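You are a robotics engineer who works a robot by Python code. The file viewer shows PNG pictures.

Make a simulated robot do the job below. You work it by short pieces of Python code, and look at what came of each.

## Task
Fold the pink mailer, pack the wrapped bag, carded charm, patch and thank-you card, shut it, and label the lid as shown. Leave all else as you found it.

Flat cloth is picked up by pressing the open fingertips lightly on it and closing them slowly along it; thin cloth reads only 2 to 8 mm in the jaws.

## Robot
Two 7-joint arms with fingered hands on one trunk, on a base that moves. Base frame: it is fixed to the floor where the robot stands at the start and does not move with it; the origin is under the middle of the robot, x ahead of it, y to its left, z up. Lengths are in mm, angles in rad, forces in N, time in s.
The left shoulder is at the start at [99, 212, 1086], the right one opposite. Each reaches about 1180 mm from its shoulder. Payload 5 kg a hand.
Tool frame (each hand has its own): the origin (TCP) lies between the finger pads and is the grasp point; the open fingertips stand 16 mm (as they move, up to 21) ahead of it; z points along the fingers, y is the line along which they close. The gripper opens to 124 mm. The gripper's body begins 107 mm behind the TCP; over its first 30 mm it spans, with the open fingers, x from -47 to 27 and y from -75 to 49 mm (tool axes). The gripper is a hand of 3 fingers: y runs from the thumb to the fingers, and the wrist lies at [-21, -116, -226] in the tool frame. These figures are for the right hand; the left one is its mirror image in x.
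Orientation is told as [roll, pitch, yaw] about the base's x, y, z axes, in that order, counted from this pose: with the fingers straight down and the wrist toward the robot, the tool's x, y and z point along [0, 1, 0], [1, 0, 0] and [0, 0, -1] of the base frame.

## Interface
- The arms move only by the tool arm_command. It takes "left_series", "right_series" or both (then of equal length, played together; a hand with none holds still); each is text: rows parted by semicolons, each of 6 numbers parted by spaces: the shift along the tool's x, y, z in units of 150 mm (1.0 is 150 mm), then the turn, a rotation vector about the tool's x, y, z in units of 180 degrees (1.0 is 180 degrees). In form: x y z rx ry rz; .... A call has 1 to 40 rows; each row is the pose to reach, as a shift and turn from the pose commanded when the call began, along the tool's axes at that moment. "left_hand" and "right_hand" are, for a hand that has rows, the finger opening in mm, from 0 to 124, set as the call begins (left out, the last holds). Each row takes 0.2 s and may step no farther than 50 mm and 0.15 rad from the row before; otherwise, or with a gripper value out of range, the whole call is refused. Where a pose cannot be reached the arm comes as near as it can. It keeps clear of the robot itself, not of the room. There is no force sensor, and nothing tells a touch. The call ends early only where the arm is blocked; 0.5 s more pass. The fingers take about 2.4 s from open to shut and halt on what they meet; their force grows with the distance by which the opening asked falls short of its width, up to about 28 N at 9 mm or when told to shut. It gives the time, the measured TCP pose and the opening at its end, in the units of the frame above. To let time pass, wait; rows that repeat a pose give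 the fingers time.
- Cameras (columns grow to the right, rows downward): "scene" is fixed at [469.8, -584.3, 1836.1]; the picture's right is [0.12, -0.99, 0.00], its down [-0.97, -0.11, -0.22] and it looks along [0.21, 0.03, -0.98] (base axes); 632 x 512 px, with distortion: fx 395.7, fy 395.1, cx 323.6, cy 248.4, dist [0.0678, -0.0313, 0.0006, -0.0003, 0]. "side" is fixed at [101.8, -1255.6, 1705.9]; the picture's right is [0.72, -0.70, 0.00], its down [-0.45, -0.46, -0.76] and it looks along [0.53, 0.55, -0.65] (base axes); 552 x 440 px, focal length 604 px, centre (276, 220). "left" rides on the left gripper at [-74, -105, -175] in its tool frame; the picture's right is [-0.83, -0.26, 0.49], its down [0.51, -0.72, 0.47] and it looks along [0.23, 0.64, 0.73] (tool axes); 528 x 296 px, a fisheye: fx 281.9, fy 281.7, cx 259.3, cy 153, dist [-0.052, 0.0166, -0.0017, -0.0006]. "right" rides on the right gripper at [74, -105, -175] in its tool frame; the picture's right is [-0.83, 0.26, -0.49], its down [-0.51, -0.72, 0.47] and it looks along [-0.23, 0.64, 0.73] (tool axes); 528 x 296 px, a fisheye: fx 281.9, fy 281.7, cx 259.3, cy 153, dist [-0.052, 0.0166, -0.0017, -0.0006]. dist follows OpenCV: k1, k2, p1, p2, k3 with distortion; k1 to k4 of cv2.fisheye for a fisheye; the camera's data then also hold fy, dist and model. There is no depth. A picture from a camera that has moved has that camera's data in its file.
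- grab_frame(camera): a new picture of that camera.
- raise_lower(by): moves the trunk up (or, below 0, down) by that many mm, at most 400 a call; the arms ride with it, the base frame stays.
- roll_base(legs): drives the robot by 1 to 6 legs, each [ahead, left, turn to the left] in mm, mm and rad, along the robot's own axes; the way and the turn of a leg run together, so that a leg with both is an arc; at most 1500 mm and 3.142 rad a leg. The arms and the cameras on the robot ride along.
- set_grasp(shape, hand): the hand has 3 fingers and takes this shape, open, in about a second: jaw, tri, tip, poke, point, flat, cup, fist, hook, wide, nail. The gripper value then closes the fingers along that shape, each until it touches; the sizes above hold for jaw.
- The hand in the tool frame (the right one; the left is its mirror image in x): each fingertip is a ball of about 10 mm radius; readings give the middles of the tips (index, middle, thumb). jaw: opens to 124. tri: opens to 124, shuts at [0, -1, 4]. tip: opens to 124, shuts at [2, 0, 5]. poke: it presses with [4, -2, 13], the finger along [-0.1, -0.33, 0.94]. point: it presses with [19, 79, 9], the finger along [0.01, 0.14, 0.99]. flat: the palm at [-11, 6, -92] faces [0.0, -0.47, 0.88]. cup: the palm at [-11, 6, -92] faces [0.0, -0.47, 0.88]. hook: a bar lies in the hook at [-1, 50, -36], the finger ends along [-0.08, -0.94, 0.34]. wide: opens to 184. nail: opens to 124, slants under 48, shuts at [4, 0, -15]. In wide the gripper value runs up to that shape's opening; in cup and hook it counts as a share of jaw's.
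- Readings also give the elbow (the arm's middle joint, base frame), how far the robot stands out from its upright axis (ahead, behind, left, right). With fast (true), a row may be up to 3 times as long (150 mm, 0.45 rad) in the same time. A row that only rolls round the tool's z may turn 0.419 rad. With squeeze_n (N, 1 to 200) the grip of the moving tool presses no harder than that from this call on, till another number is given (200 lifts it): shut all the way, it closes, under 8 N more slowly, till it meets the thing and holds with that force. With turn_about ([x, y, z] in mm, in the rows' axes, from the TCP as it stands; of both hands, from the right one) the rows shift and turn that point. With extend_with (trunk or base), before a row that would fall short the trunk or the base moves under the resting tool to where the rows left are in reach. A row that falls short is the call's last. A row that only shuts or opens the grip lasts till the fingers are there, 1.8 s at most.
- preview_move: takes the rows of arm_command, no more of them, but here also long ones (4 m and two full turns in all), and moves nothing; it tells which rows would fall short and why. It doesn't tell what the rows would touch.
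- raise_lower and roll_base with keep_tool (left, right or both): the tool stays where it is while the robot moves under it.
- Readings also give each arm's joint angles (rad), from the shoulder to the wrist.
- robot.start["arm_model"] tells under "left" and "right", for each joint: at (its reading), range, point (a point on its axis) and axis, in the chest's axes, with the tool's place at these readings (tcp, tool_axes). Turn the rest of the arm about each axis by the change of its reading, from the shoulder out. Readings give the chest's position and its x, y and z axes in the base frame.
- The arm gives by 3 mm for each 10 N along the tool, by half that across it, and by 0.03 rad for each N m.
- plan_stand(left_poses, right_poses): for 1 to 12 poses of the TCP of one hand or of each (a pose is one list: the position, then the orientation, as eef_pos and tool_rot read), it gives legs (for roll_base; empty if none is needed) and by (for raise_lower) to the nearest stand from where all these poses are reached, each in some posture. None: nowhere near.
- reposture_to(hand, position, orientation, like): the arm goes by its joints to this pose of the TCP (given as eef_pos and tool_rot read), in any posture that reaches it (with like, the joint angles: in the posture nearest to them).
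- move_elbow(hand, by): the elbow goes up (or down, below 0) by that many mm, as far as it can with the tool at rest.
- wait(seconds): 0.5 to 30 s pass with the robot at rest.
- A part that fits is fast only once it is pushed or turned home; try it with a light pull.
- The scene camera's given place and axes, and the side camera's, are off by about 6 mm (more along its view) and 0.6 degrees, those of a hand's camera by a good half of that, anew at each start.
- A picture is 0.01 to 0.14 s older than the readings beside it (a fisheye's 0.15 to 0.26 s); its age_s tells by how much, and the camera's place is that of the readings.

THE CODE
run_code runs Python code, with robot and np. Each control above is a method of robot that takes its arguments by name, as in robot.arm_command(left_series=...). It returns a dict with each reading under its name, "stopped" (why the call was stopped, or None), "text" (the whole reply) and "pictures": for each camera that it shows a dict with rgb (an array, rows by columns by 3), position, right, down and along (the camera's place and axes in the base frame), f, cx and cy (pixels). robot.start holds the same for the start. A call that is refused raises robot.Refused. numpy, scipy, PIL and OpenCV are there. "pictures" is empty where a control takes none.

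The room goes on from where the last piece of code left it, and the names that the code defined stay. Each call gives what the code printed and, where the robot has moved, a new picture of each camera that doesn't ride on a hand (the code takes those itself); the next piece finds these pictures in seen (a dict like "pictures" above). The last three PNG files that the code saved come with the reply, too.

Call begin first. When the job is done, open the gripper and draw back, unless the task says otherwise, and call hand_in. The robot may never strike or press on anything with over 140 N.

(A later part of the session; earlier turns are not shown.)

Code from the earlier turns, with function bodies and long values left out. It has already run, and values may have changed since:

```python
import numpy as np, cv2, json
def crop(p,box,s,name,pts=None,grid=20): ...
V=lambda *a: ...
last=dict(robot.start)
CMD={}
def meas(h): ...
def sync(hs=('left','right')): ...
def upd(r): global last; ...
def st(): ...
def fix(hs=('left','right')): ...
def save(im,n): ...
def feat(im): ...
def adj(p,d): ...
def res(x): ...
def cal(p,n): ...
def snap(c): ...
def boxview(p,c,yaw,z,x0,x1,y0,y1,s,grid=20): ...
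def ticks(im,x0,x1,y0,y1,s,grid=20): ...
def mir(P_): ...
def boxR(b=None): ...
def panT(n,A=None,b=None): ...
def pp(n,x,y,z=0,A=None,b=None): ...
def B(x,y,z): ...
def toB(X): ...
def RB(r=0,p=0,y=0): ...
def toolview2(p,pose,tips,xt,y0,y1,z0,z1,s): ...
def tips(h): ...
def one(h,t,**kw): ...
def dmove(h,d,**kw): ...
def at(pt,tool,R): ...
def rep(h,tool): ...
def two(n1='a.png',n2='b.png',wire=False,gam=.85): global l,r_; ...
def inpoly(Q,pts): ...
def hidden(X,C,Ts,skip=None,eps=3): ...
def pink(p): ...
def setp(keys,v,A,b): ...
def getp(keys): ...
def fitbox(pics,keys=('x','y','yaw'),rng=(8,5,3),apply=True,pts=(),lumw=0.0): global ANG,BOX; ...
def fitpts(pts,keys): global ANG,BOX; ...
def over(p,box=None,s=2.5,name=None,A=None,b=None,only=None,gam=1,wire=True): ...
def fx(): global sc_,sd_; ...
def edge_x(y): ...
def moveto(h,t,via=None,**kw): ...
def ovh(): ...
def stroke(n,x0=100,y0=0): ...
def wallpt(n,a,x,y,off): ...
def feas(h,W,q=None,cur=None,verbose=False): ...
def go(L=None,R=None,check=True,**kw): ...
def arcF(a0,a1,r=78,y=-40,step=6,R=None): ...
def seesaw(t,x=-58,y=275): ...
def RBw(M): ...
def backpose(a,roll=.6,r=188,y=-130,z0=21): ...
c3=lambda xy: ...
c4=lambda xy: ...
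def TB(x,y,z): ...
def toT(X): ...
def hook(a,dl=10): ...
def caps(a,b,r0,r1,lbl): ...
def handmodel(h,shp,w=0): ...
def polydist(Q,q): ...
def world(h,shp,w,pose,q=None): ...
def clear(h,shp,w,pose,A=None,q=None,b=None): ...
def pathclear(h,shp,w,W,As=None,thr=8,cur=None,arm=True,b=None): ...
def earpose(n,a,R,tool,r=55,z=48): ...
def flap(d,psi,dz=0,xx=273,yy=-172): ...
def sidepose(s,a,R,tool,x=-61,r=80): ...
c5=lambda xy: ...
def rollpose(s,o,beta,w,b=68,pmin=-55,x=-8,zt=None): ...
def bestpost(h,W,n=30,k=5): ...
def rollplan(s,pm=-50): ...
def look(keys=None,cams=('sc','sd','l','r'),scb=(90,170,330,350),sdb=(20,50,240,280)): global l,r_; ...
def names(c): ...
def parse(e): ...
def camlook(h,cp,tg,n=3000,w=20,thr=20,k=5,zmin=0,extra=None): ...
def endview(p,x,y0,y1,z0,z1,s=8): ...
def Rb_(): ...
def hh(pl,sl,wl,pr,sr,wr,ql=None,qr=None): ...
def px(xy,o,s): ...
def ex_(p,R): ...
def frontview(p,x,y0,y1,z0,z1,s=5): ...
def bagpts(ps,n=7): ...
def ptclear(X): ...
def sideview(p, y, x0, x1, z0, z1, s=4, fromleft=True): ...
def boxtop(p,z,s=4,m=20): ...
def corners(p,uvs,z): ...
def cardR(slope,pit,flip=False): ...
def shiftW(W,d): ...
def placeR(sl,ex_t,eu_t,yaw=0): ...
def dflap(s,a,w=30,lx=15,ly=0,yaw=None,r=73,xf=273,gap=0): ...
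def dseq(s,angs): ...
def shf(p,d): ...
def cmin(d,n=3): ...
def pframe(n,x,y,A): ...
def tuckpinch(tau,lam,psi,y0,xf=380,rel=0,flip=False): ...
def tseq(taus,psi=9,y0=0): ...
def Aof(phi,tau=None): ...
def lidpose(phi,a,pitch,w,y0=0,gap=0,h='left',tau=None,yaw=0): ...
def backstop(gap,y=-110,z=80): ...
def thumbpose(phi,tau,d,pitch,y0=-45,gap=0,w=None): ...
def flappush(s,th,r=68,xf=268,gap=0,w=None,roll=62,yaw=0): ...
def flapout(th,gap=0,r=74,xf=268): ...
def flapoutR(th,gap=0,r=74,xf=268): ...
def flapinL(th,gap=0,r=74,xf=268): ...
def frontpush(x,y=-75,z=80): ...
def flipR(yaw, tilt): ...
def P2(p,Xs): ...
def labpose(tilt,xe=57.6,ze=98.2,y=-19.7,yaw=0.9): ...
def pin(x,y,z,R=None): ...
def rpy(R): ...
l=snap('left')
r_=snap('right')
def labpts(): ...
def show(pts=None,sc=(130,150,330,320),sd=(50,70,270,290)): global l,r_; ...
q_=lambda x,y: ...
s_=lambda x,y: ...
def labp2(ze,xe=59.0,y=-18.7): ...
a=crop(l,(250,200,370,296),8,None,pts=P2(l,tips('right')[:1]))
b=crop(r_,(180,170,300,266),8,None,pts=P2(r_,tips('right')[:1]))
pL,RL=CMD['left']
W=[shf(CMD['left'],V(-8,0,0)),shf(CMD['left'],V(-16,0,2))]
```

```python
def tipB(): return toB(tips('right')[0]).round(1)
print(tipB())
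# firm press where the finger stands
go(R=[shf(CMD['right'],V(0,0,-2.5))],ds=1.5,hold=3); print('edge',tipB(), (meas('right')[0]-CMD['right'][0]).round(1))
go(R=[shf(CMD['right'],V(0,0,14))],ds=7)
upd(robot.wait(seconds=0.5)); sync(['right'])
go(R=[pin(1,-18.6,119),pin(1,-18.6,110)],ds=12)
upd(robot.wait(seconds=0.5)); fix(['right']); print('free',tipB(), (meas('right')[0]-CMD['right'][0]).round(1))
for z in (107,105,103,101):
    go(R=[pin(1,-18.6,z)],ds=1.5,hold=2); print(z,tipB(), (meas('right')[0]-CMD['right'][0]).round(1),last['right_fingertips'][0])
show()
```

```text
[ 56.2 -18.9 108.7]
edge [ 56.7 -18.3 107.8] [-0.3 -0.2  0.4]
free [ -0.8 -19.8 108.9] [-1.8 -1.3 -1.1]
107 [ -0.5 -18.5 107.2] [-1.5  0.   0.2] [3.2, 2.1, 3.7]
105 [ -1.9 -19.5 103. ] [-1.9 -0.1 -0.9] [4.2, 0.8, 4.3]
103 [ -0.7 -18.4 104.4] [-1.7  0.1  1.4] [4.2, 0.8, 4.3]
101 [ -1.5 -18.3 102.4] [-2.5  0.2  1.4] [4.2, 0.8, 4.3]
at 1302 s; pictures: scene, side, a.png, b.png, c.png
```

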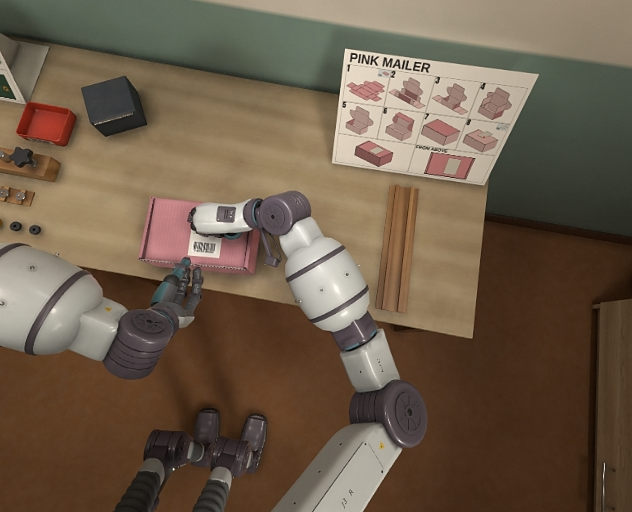

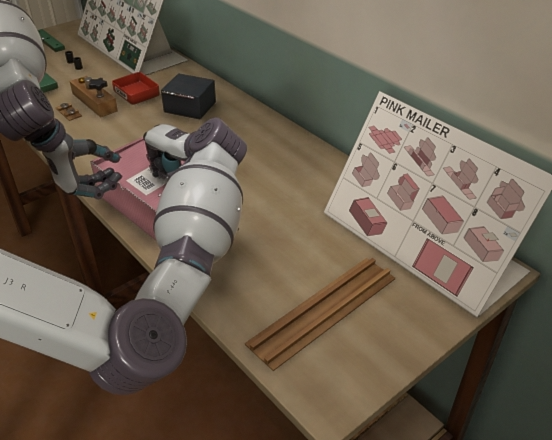

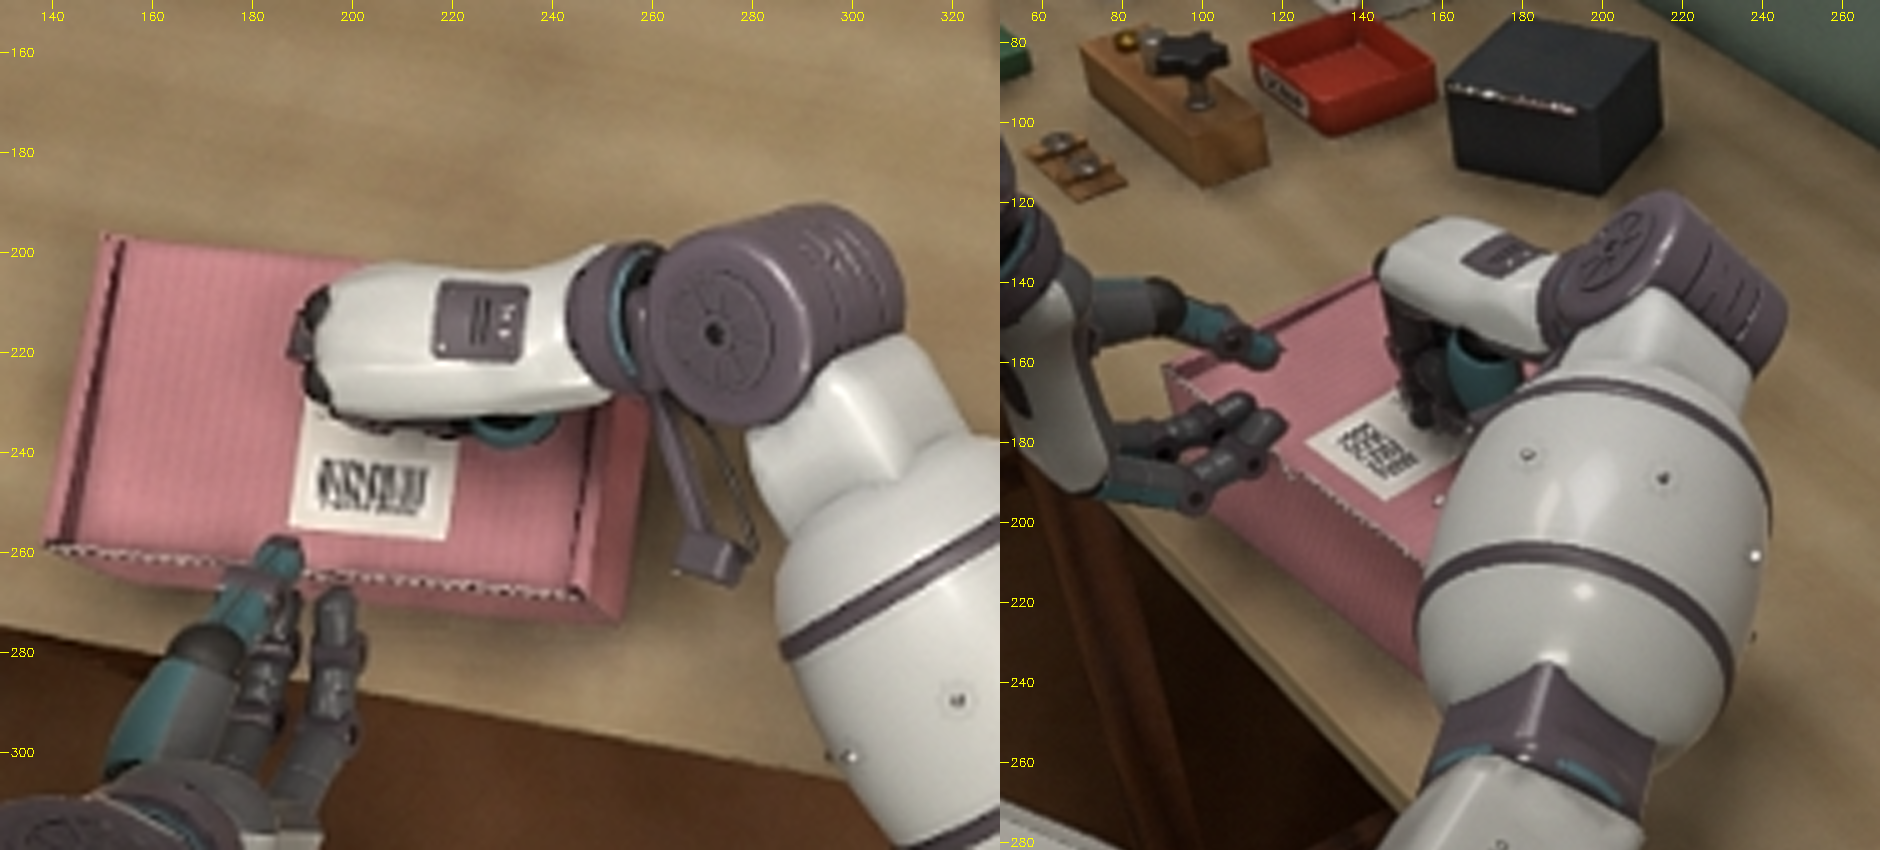

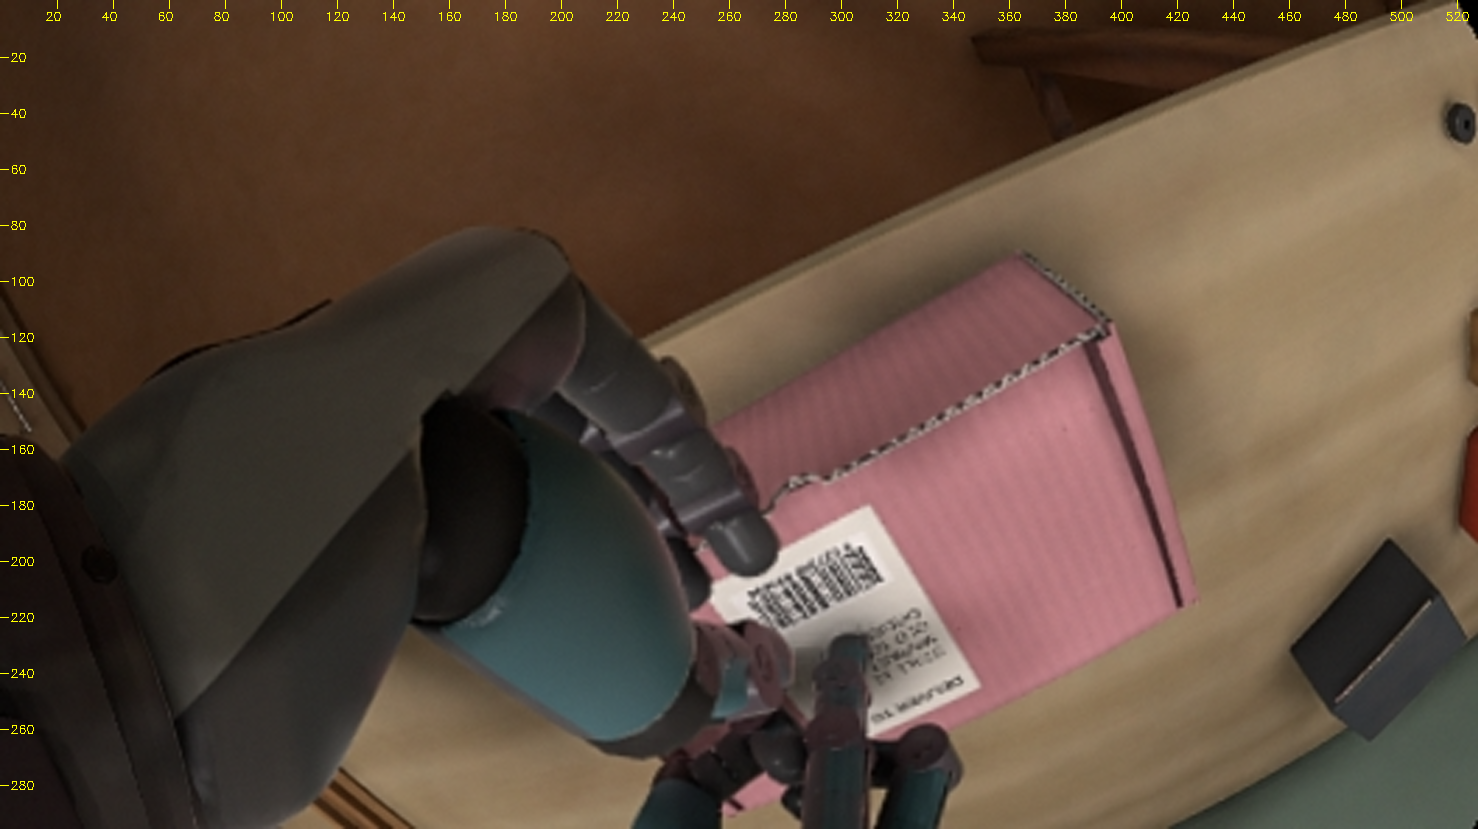

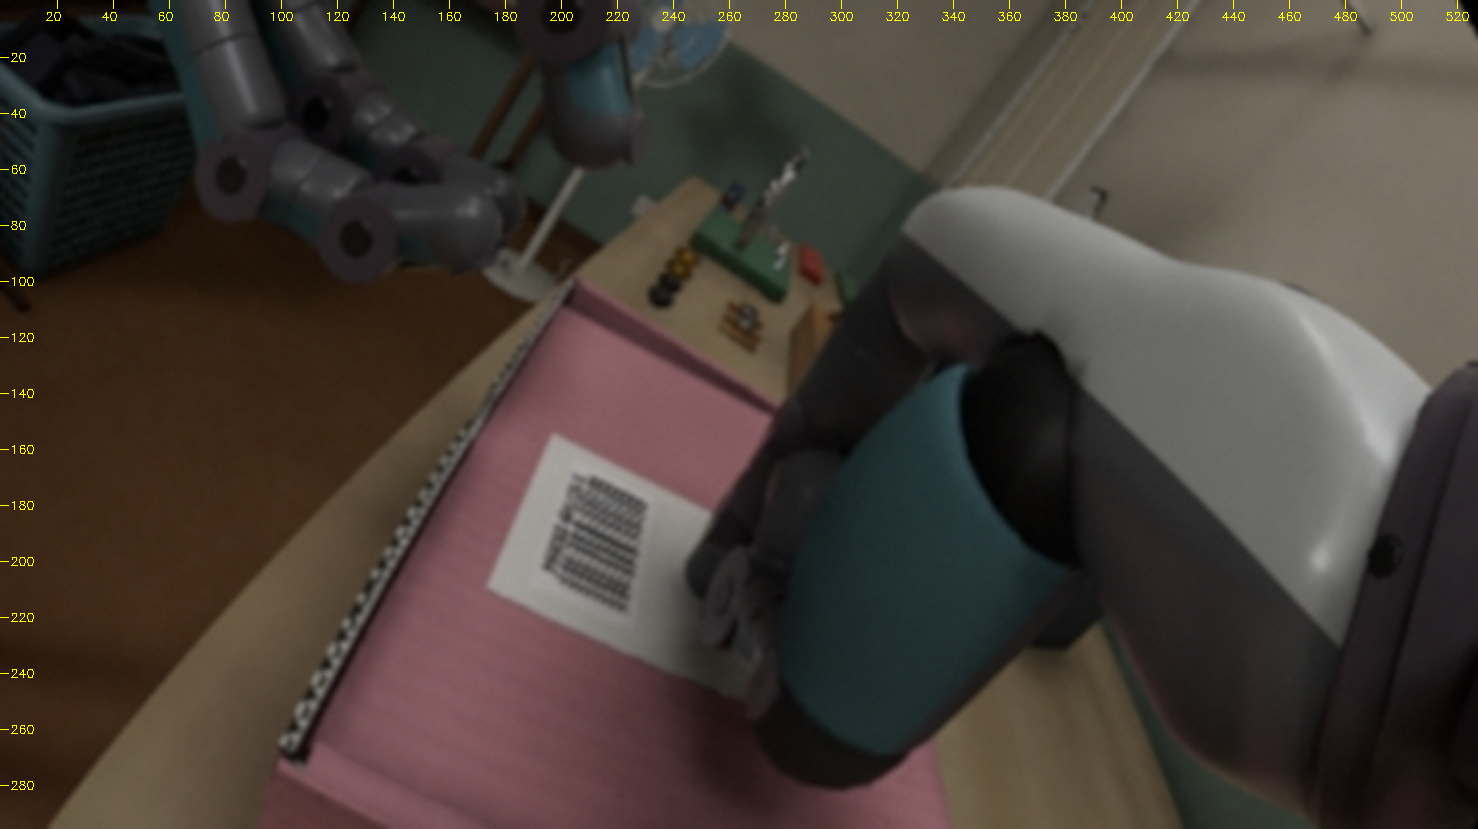

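```python
l0=l
for z in (99.5,98):
    go(R=[pin(1,-18.6,z)],ds=1.5,hold=3); print(z,tipB(), (meas('right')[0]-CMD['right'][0]).round(1),last['right_fingertips'][0])
upd(robot.wait(seconds=1.0)); print(tipB(), (meas('right')[0]-CMD['right'][0]).round(1))
l=snap('left'); r_=snap('right')
save(np.hstack([crop(l0,(260,80,440,296),5,None),crop(l,(260,80,440,296),5,None)]),'a.png')
crop(r_,(0,0,528,296),2.8,'c.png')
```

```text
99.5 [ -1.6 -18.5 102.2] [-2.6  0.   2.7] [4.2, 0.8, 4.3]
98 [ -0.6 -18.8 103.7] [-1.5 -1.1  4.7] [4.3, 2.0, 3.8]
[ -1.4 -19.1 102.8] [-1.9 -0.9  4.4]
at 1305 s; pictures: scene, side, a.png, c.png
```

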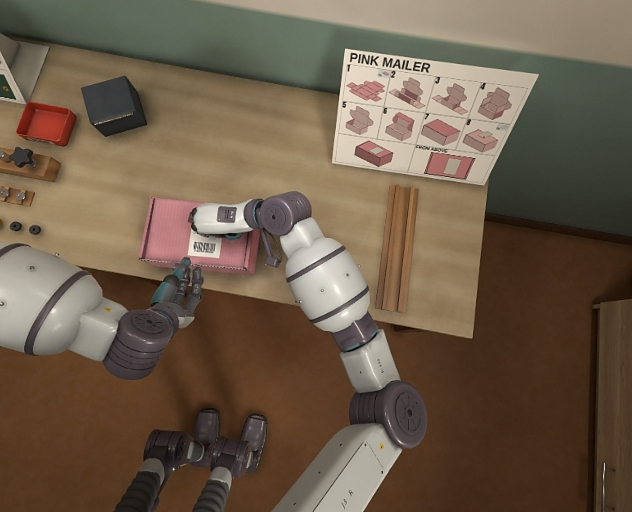

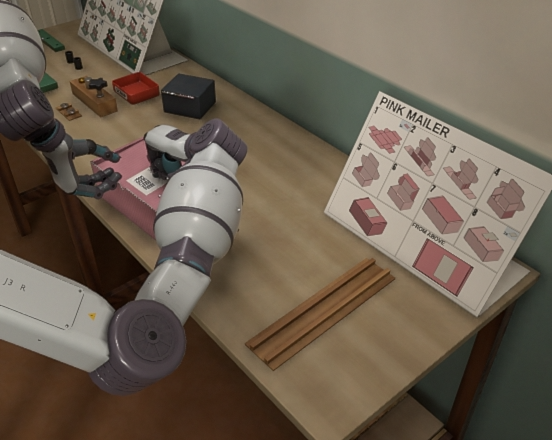

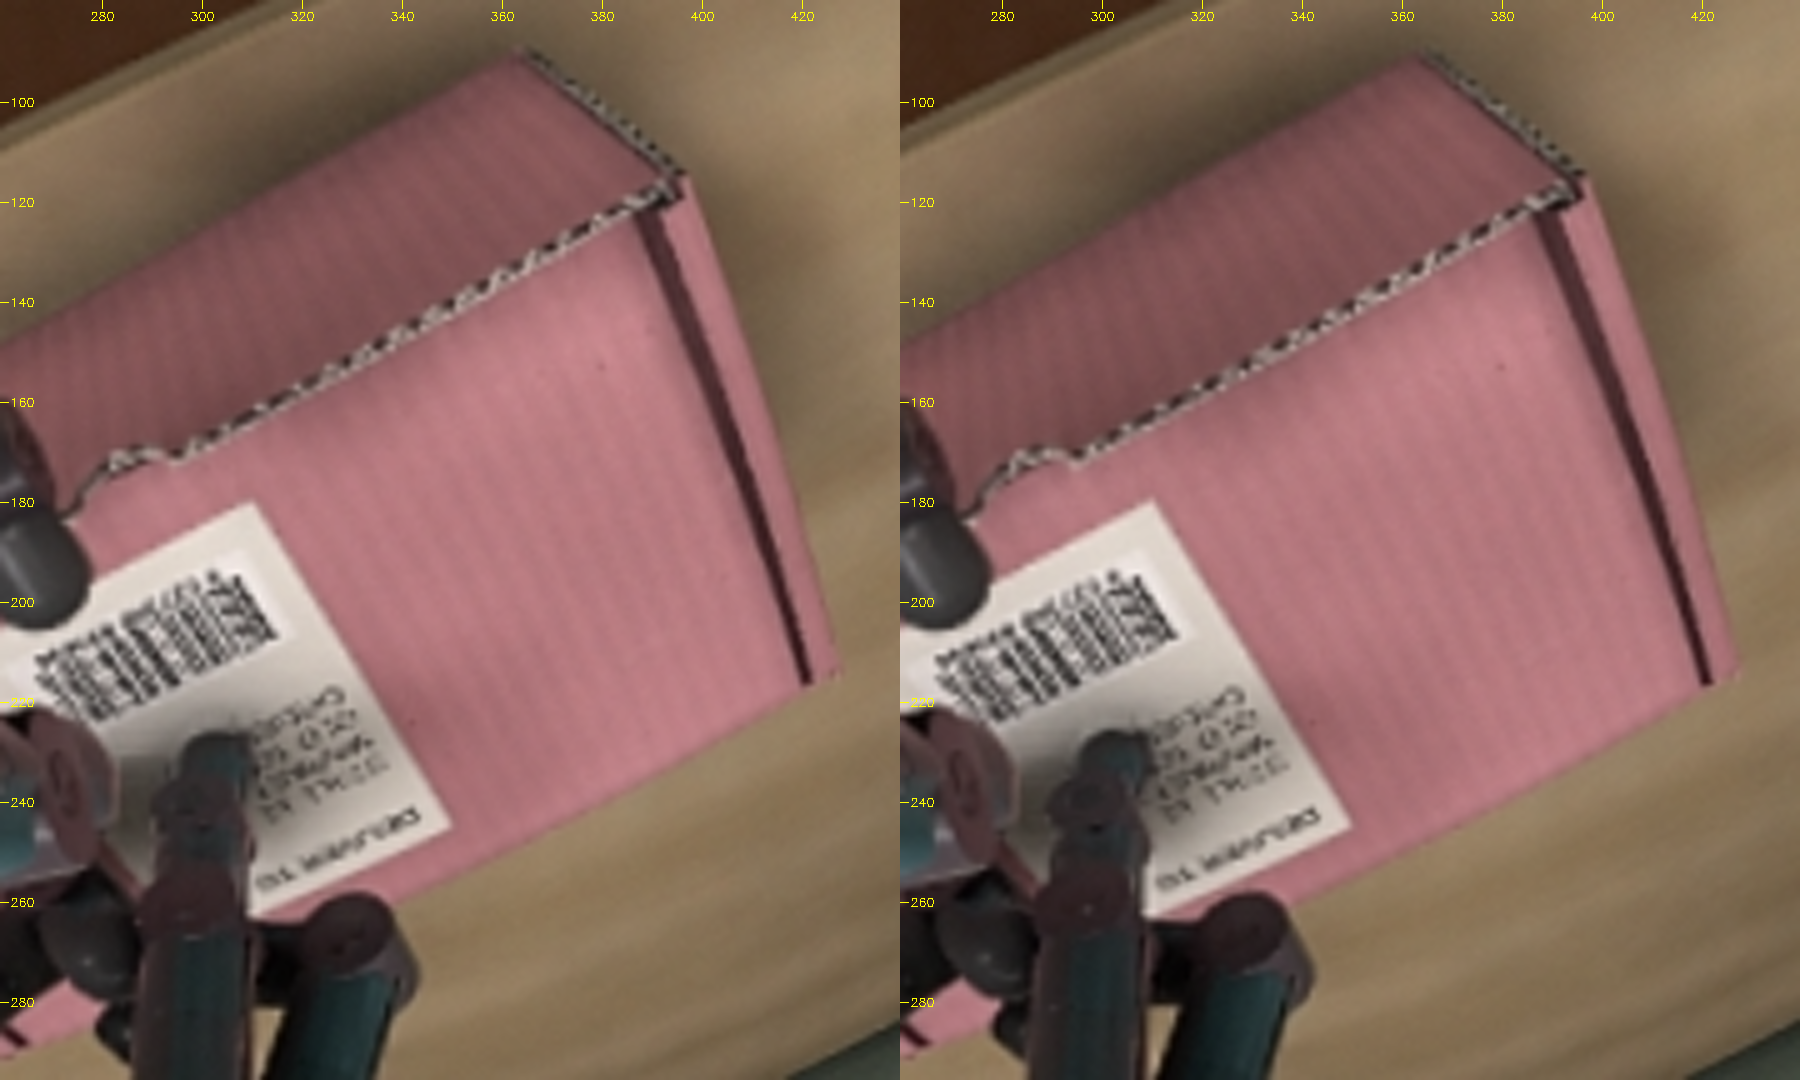

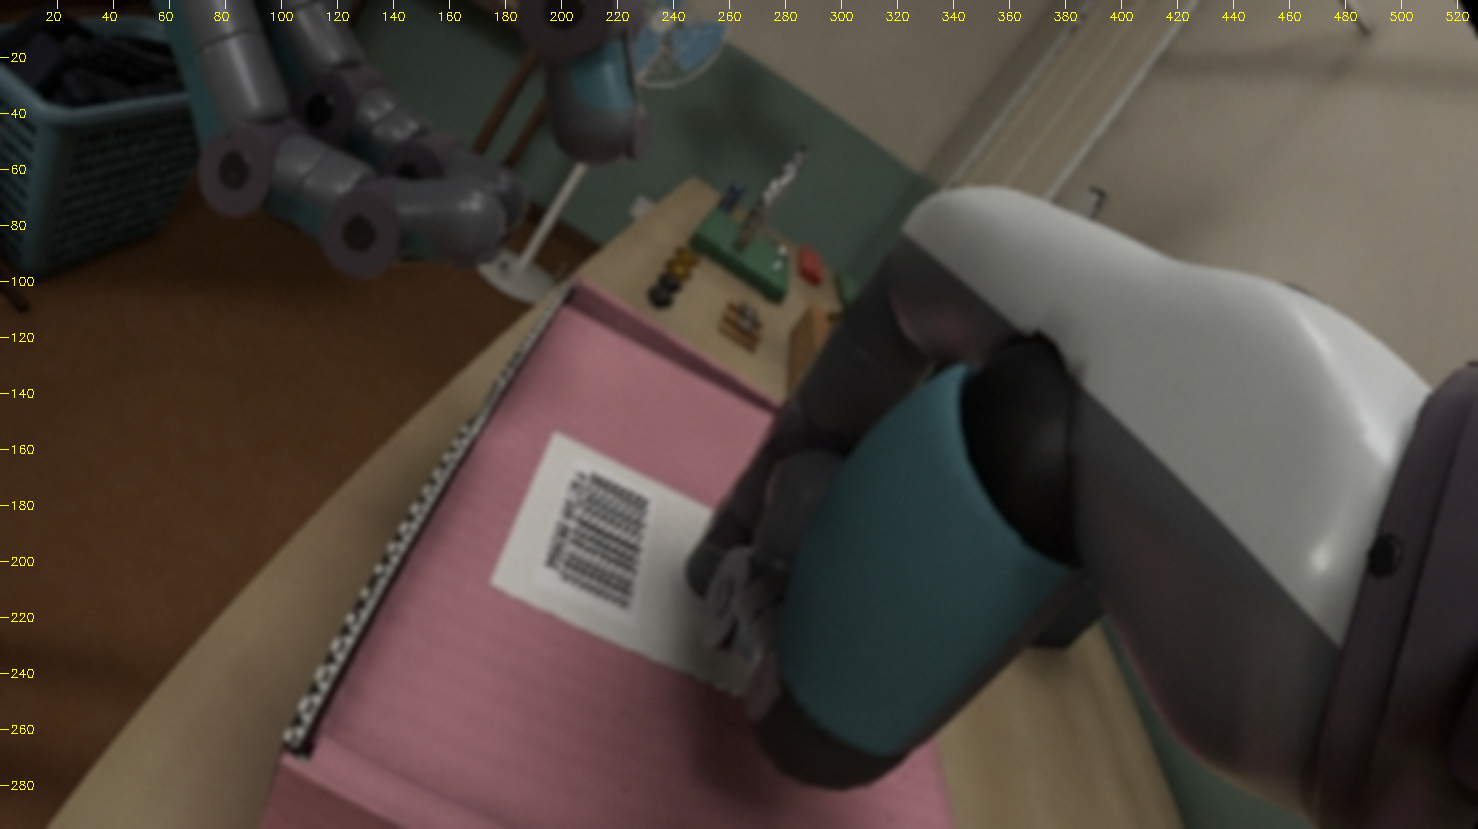

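```python
go(R=[pin(1,-18.6,116)],ds=6)
upd(robot.wait(seconds=0.5)); sync()
go(L=[shf(CMD['left'],V(-15,70,25))])
pts_=[(42,6),(42,-43),(0,-43),(-42,-43),(-42,-18.6),(-42,6),(0,6),(42,-18.6)]
print([round(hh(CMD['left'],'jaw',14,pin(x,y,100),'poke',0)[0]) for x,y in pts_])
print([cmin(clear('right','poke',0,pin(x,y,103+.073*x)),2)[1] for x,y in pts_])
for x,y in pts_:
    zc=103+0.073*x
    go(R=[pin(x,y,118)],ds=20)
    upd(robot.wait(seconds=0.5)); e0=meas('right')[0]-CMD['right'][0]
    go(R=[shf(pin(x,y,zc+3),-e0)],ds=8)
    go(R=[shf(pin(x,y,zc-3.3),-e0)],ds=2,hold=4)
    print((x,y),tipB(),(meas('right')[0]-CMD['right'][0]-e0).round(1),last['stopped'])
    go(R=[shf(pin(x,y,118),-e0)],ds=7)
    upd(robot.wait(seconds=0.5)); sync(['right'])
show()
```

```text
[126, 152, 118, 87, 70, 56, 89, 138]
[('index2', 'lid', 13.9), ('index2', 'lid', 13.9), ('index2', 'lid', 12.6), ('index2', 'lid', 11.3), ('index2', 'lid', 11.3), ('index2', 'lid', 11.3), ('index2', 'lid', 12.6), ('index2', 'lid', 13.9)]
(42, 6) [ 43.7   7.5 106.5] [-0.1  0.4  3. ] None
(42, -43) [ 43.7 -39.9 105.4] [0.3 1.7 3. ] None
(0, -43) [  2.2 -44.4 103.7] [ 1.2 -1.8  4. ] None
(-42, -43) [-41.  -45.9 100.2] [-0.1 -1.4  3.9] None
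(-42, -18.6) [-41.4 -19.7  99. ] [ 0.6 -1.1  2.4] None
(-42, 6) [-41.4   6.  100.1] [0.6 0.  3.5] None
(0, 6) [ -0.9   5.5 102.2] [-0.9 -0.5  2.5] None
(42, -18.6) [ 39.4 -17.5 105.8] [-2.6  1.   3. ] None
at 1352 s; pictures: scene, side, a.png, b.png, c.png
```

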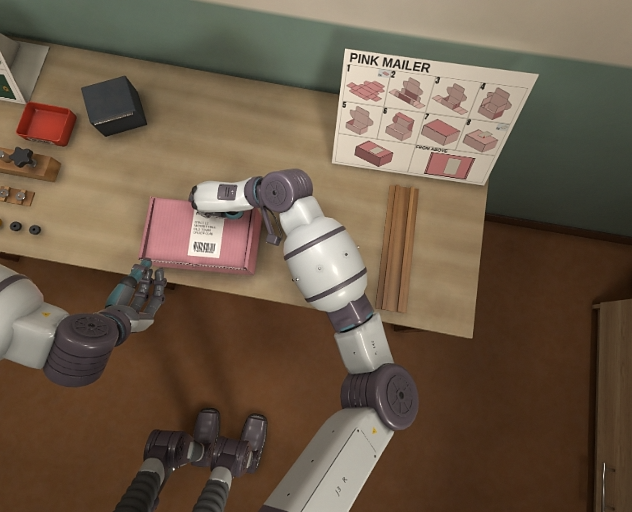

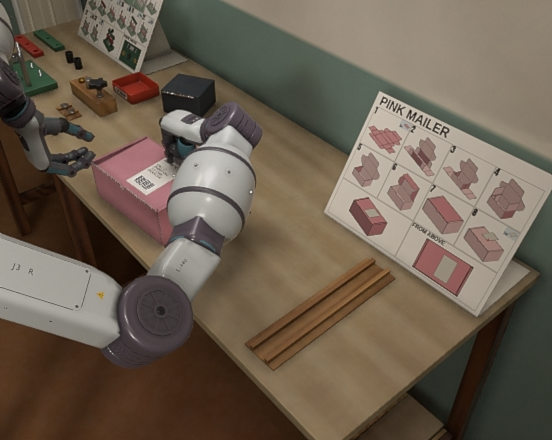

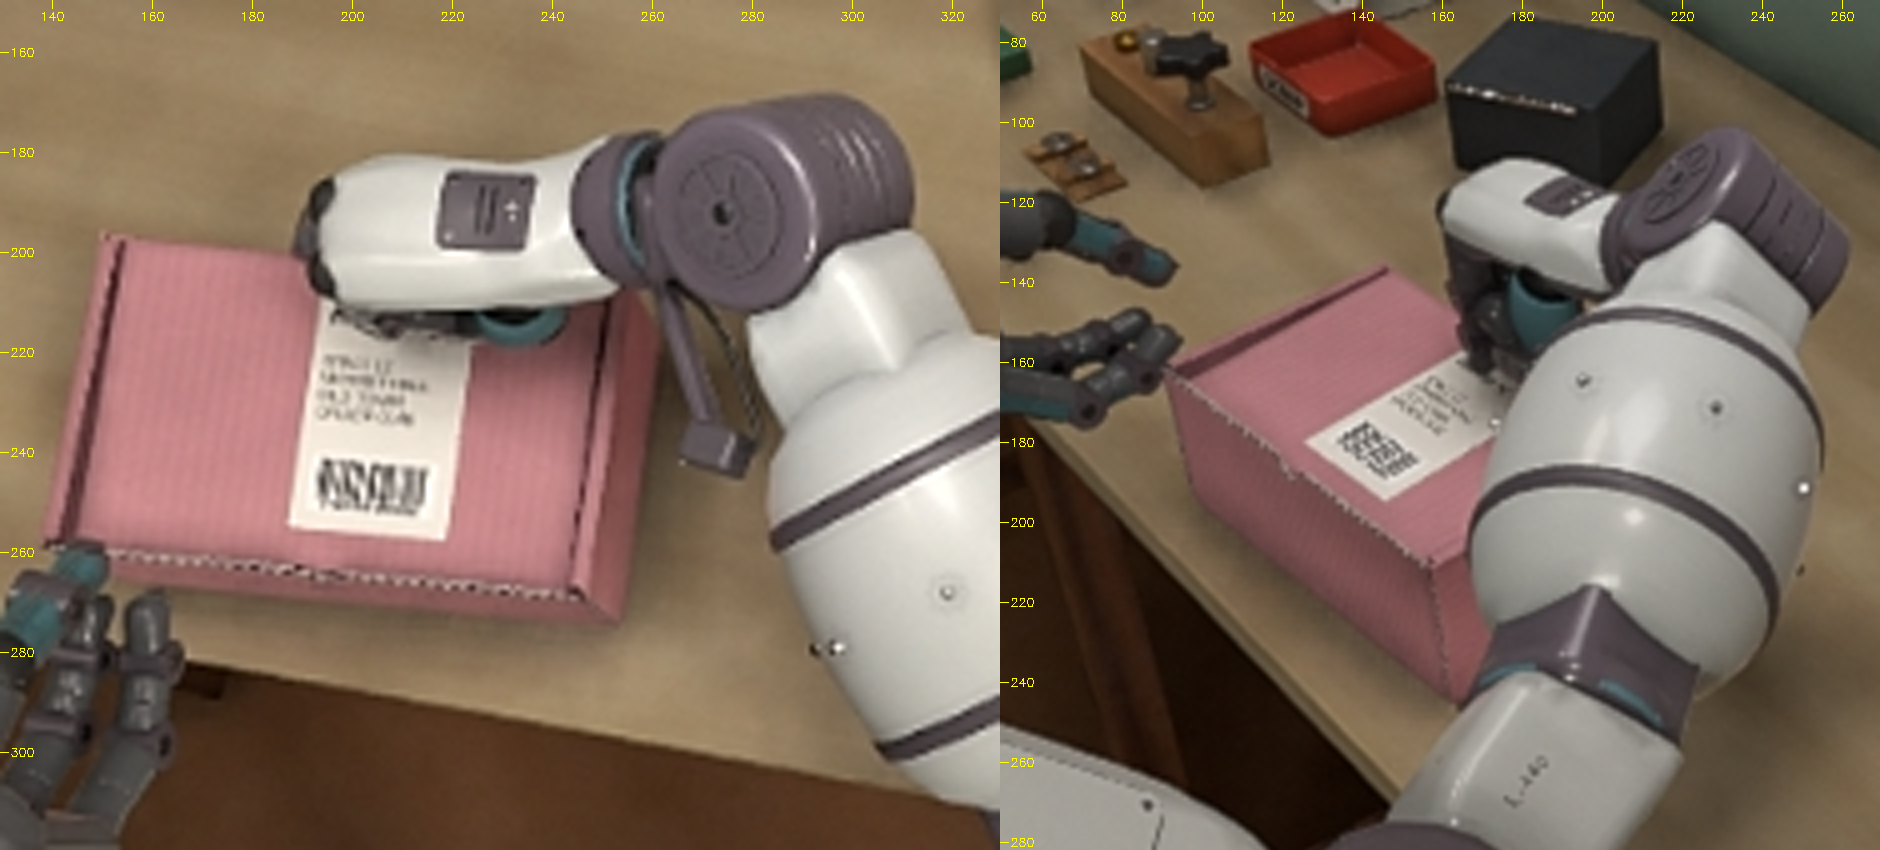

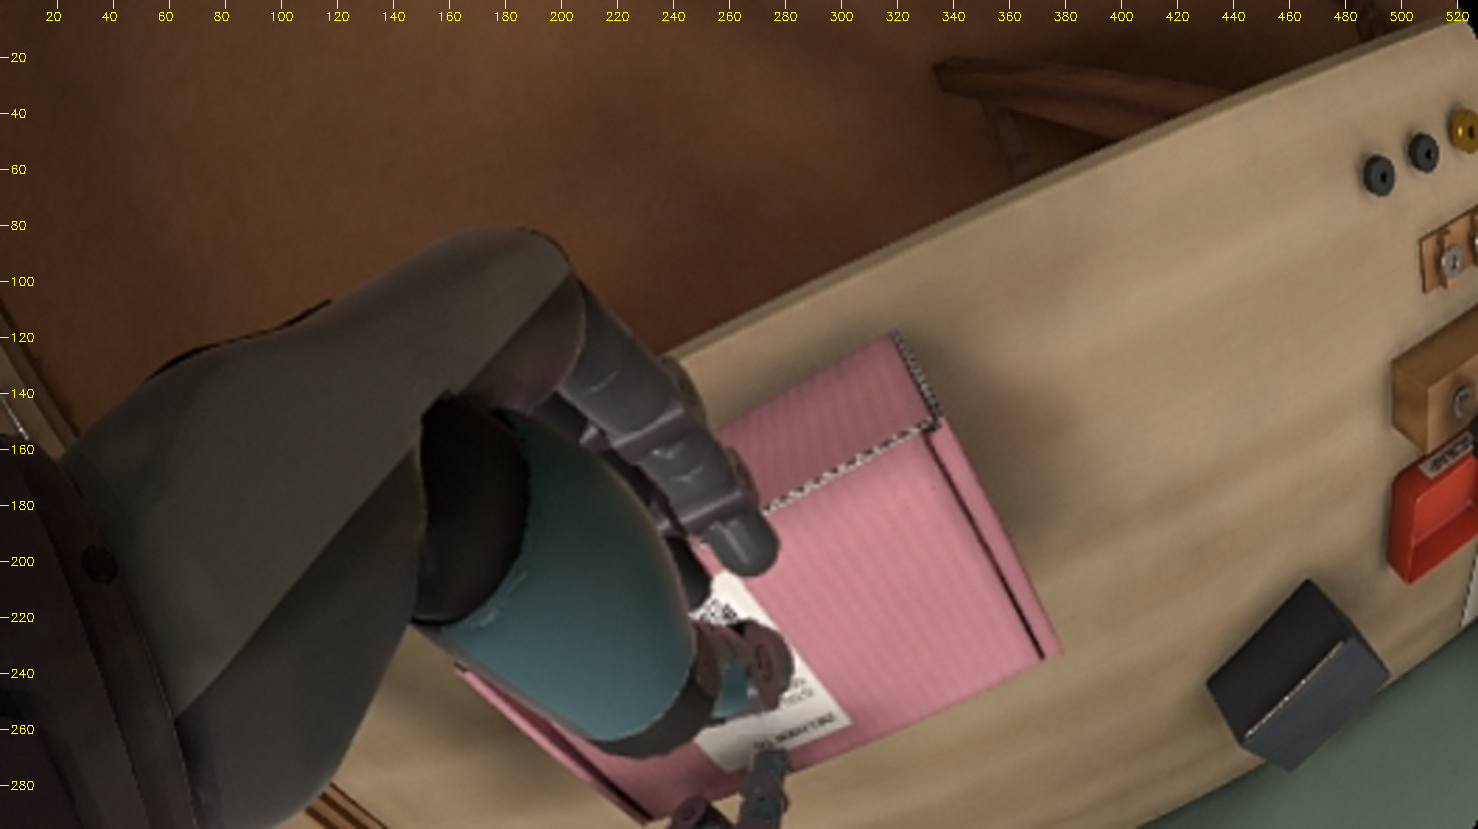

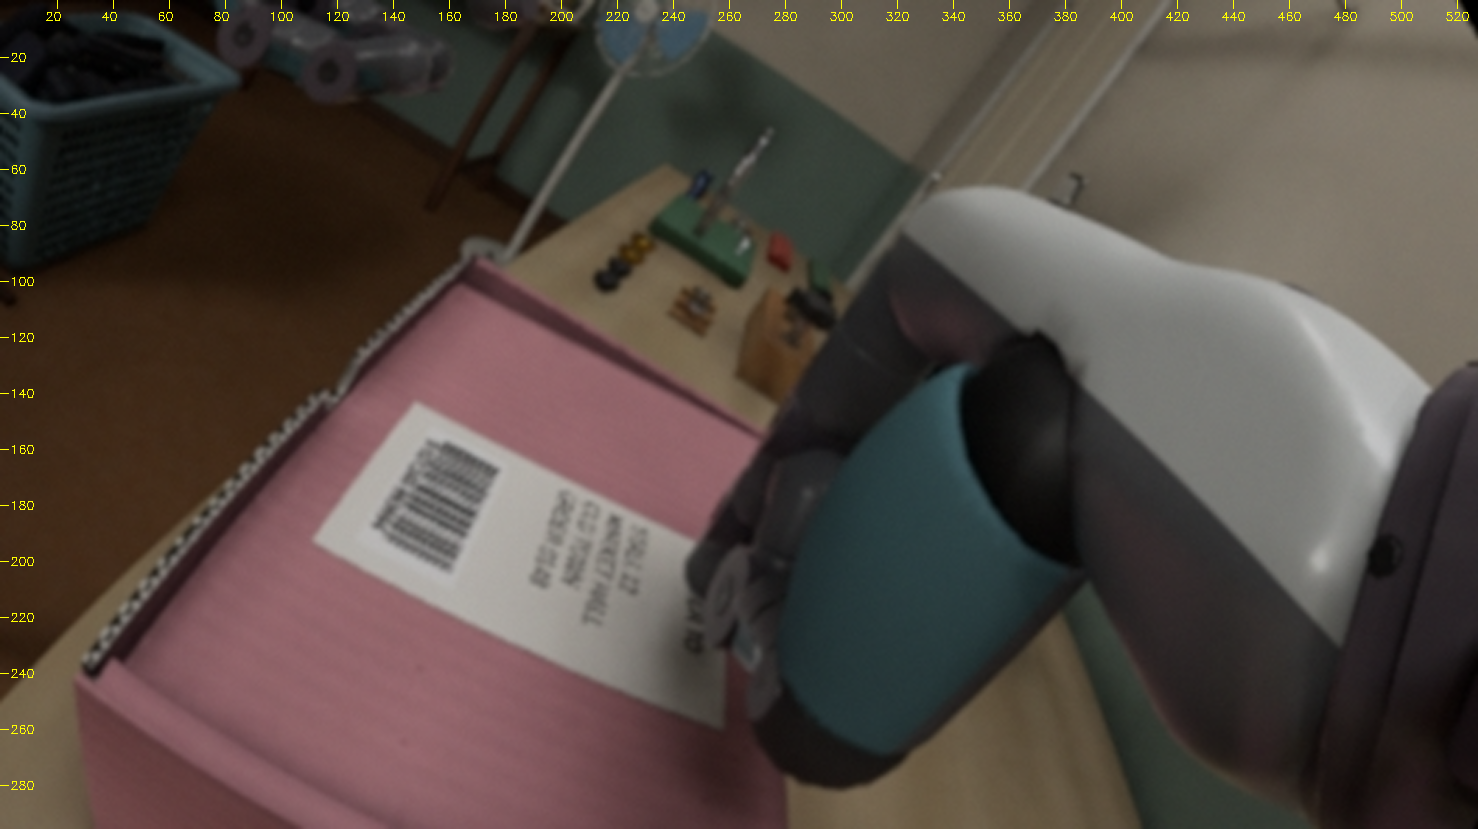

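```python
go(R=[pin(10,-18.6,118)],ds=15)
upd(robot.wait(seconds=0.5)); e0=meas('right')[0]-CMD['right'][0]
l0=snap('left'); r0=snap('right'); s0=snap('scene')
zc=103+.73
go(R=[shf(pin(10,-18.6,zc+3),-e0),shf(pin(10,-18.6,zc-1.2),-e0)],ds=3,hold=2); print(tipB(),(meas('right')[0]-CMD['right'][0]-e0).round(1))
go(R=[shf(pin(15,-18.6,zc+.37-1.2),-e0)],ds=1,hold=2); print(tipB(),(meas('right')[0]-CMD['right'][0]-e0).round(1))
go(R=[shf(pin(15,-18.6,118),-e0),pin(10,-18.6,118)],ds=5)
upd(robot.wait(seconds=0.5))
l=snap('left'); r_=snap('right'); fx()
save(np.hstack([crop(l0,(230,105,390,296),5,None),crop(l,(230,105,390,296),5,None)]),'a.png')
save(np.vstack([boxtop(s0,97,3),boxtop(sc_,97,3)]),'b.png')
save(np.hstack([crop(r0,(40,80,290,296),3.6,None),crop(r_,(40,80,290,296),3.6,None)]),'c.png')
```

```text
[  8.7 -19.1 103.9] [-1.3 -0.5  1.4]
[ 11.  -18.3 103.4] [-4.   0.2  0.5]
at 1359 s; pictures: scene, side, a.png, b.png, c.png
```

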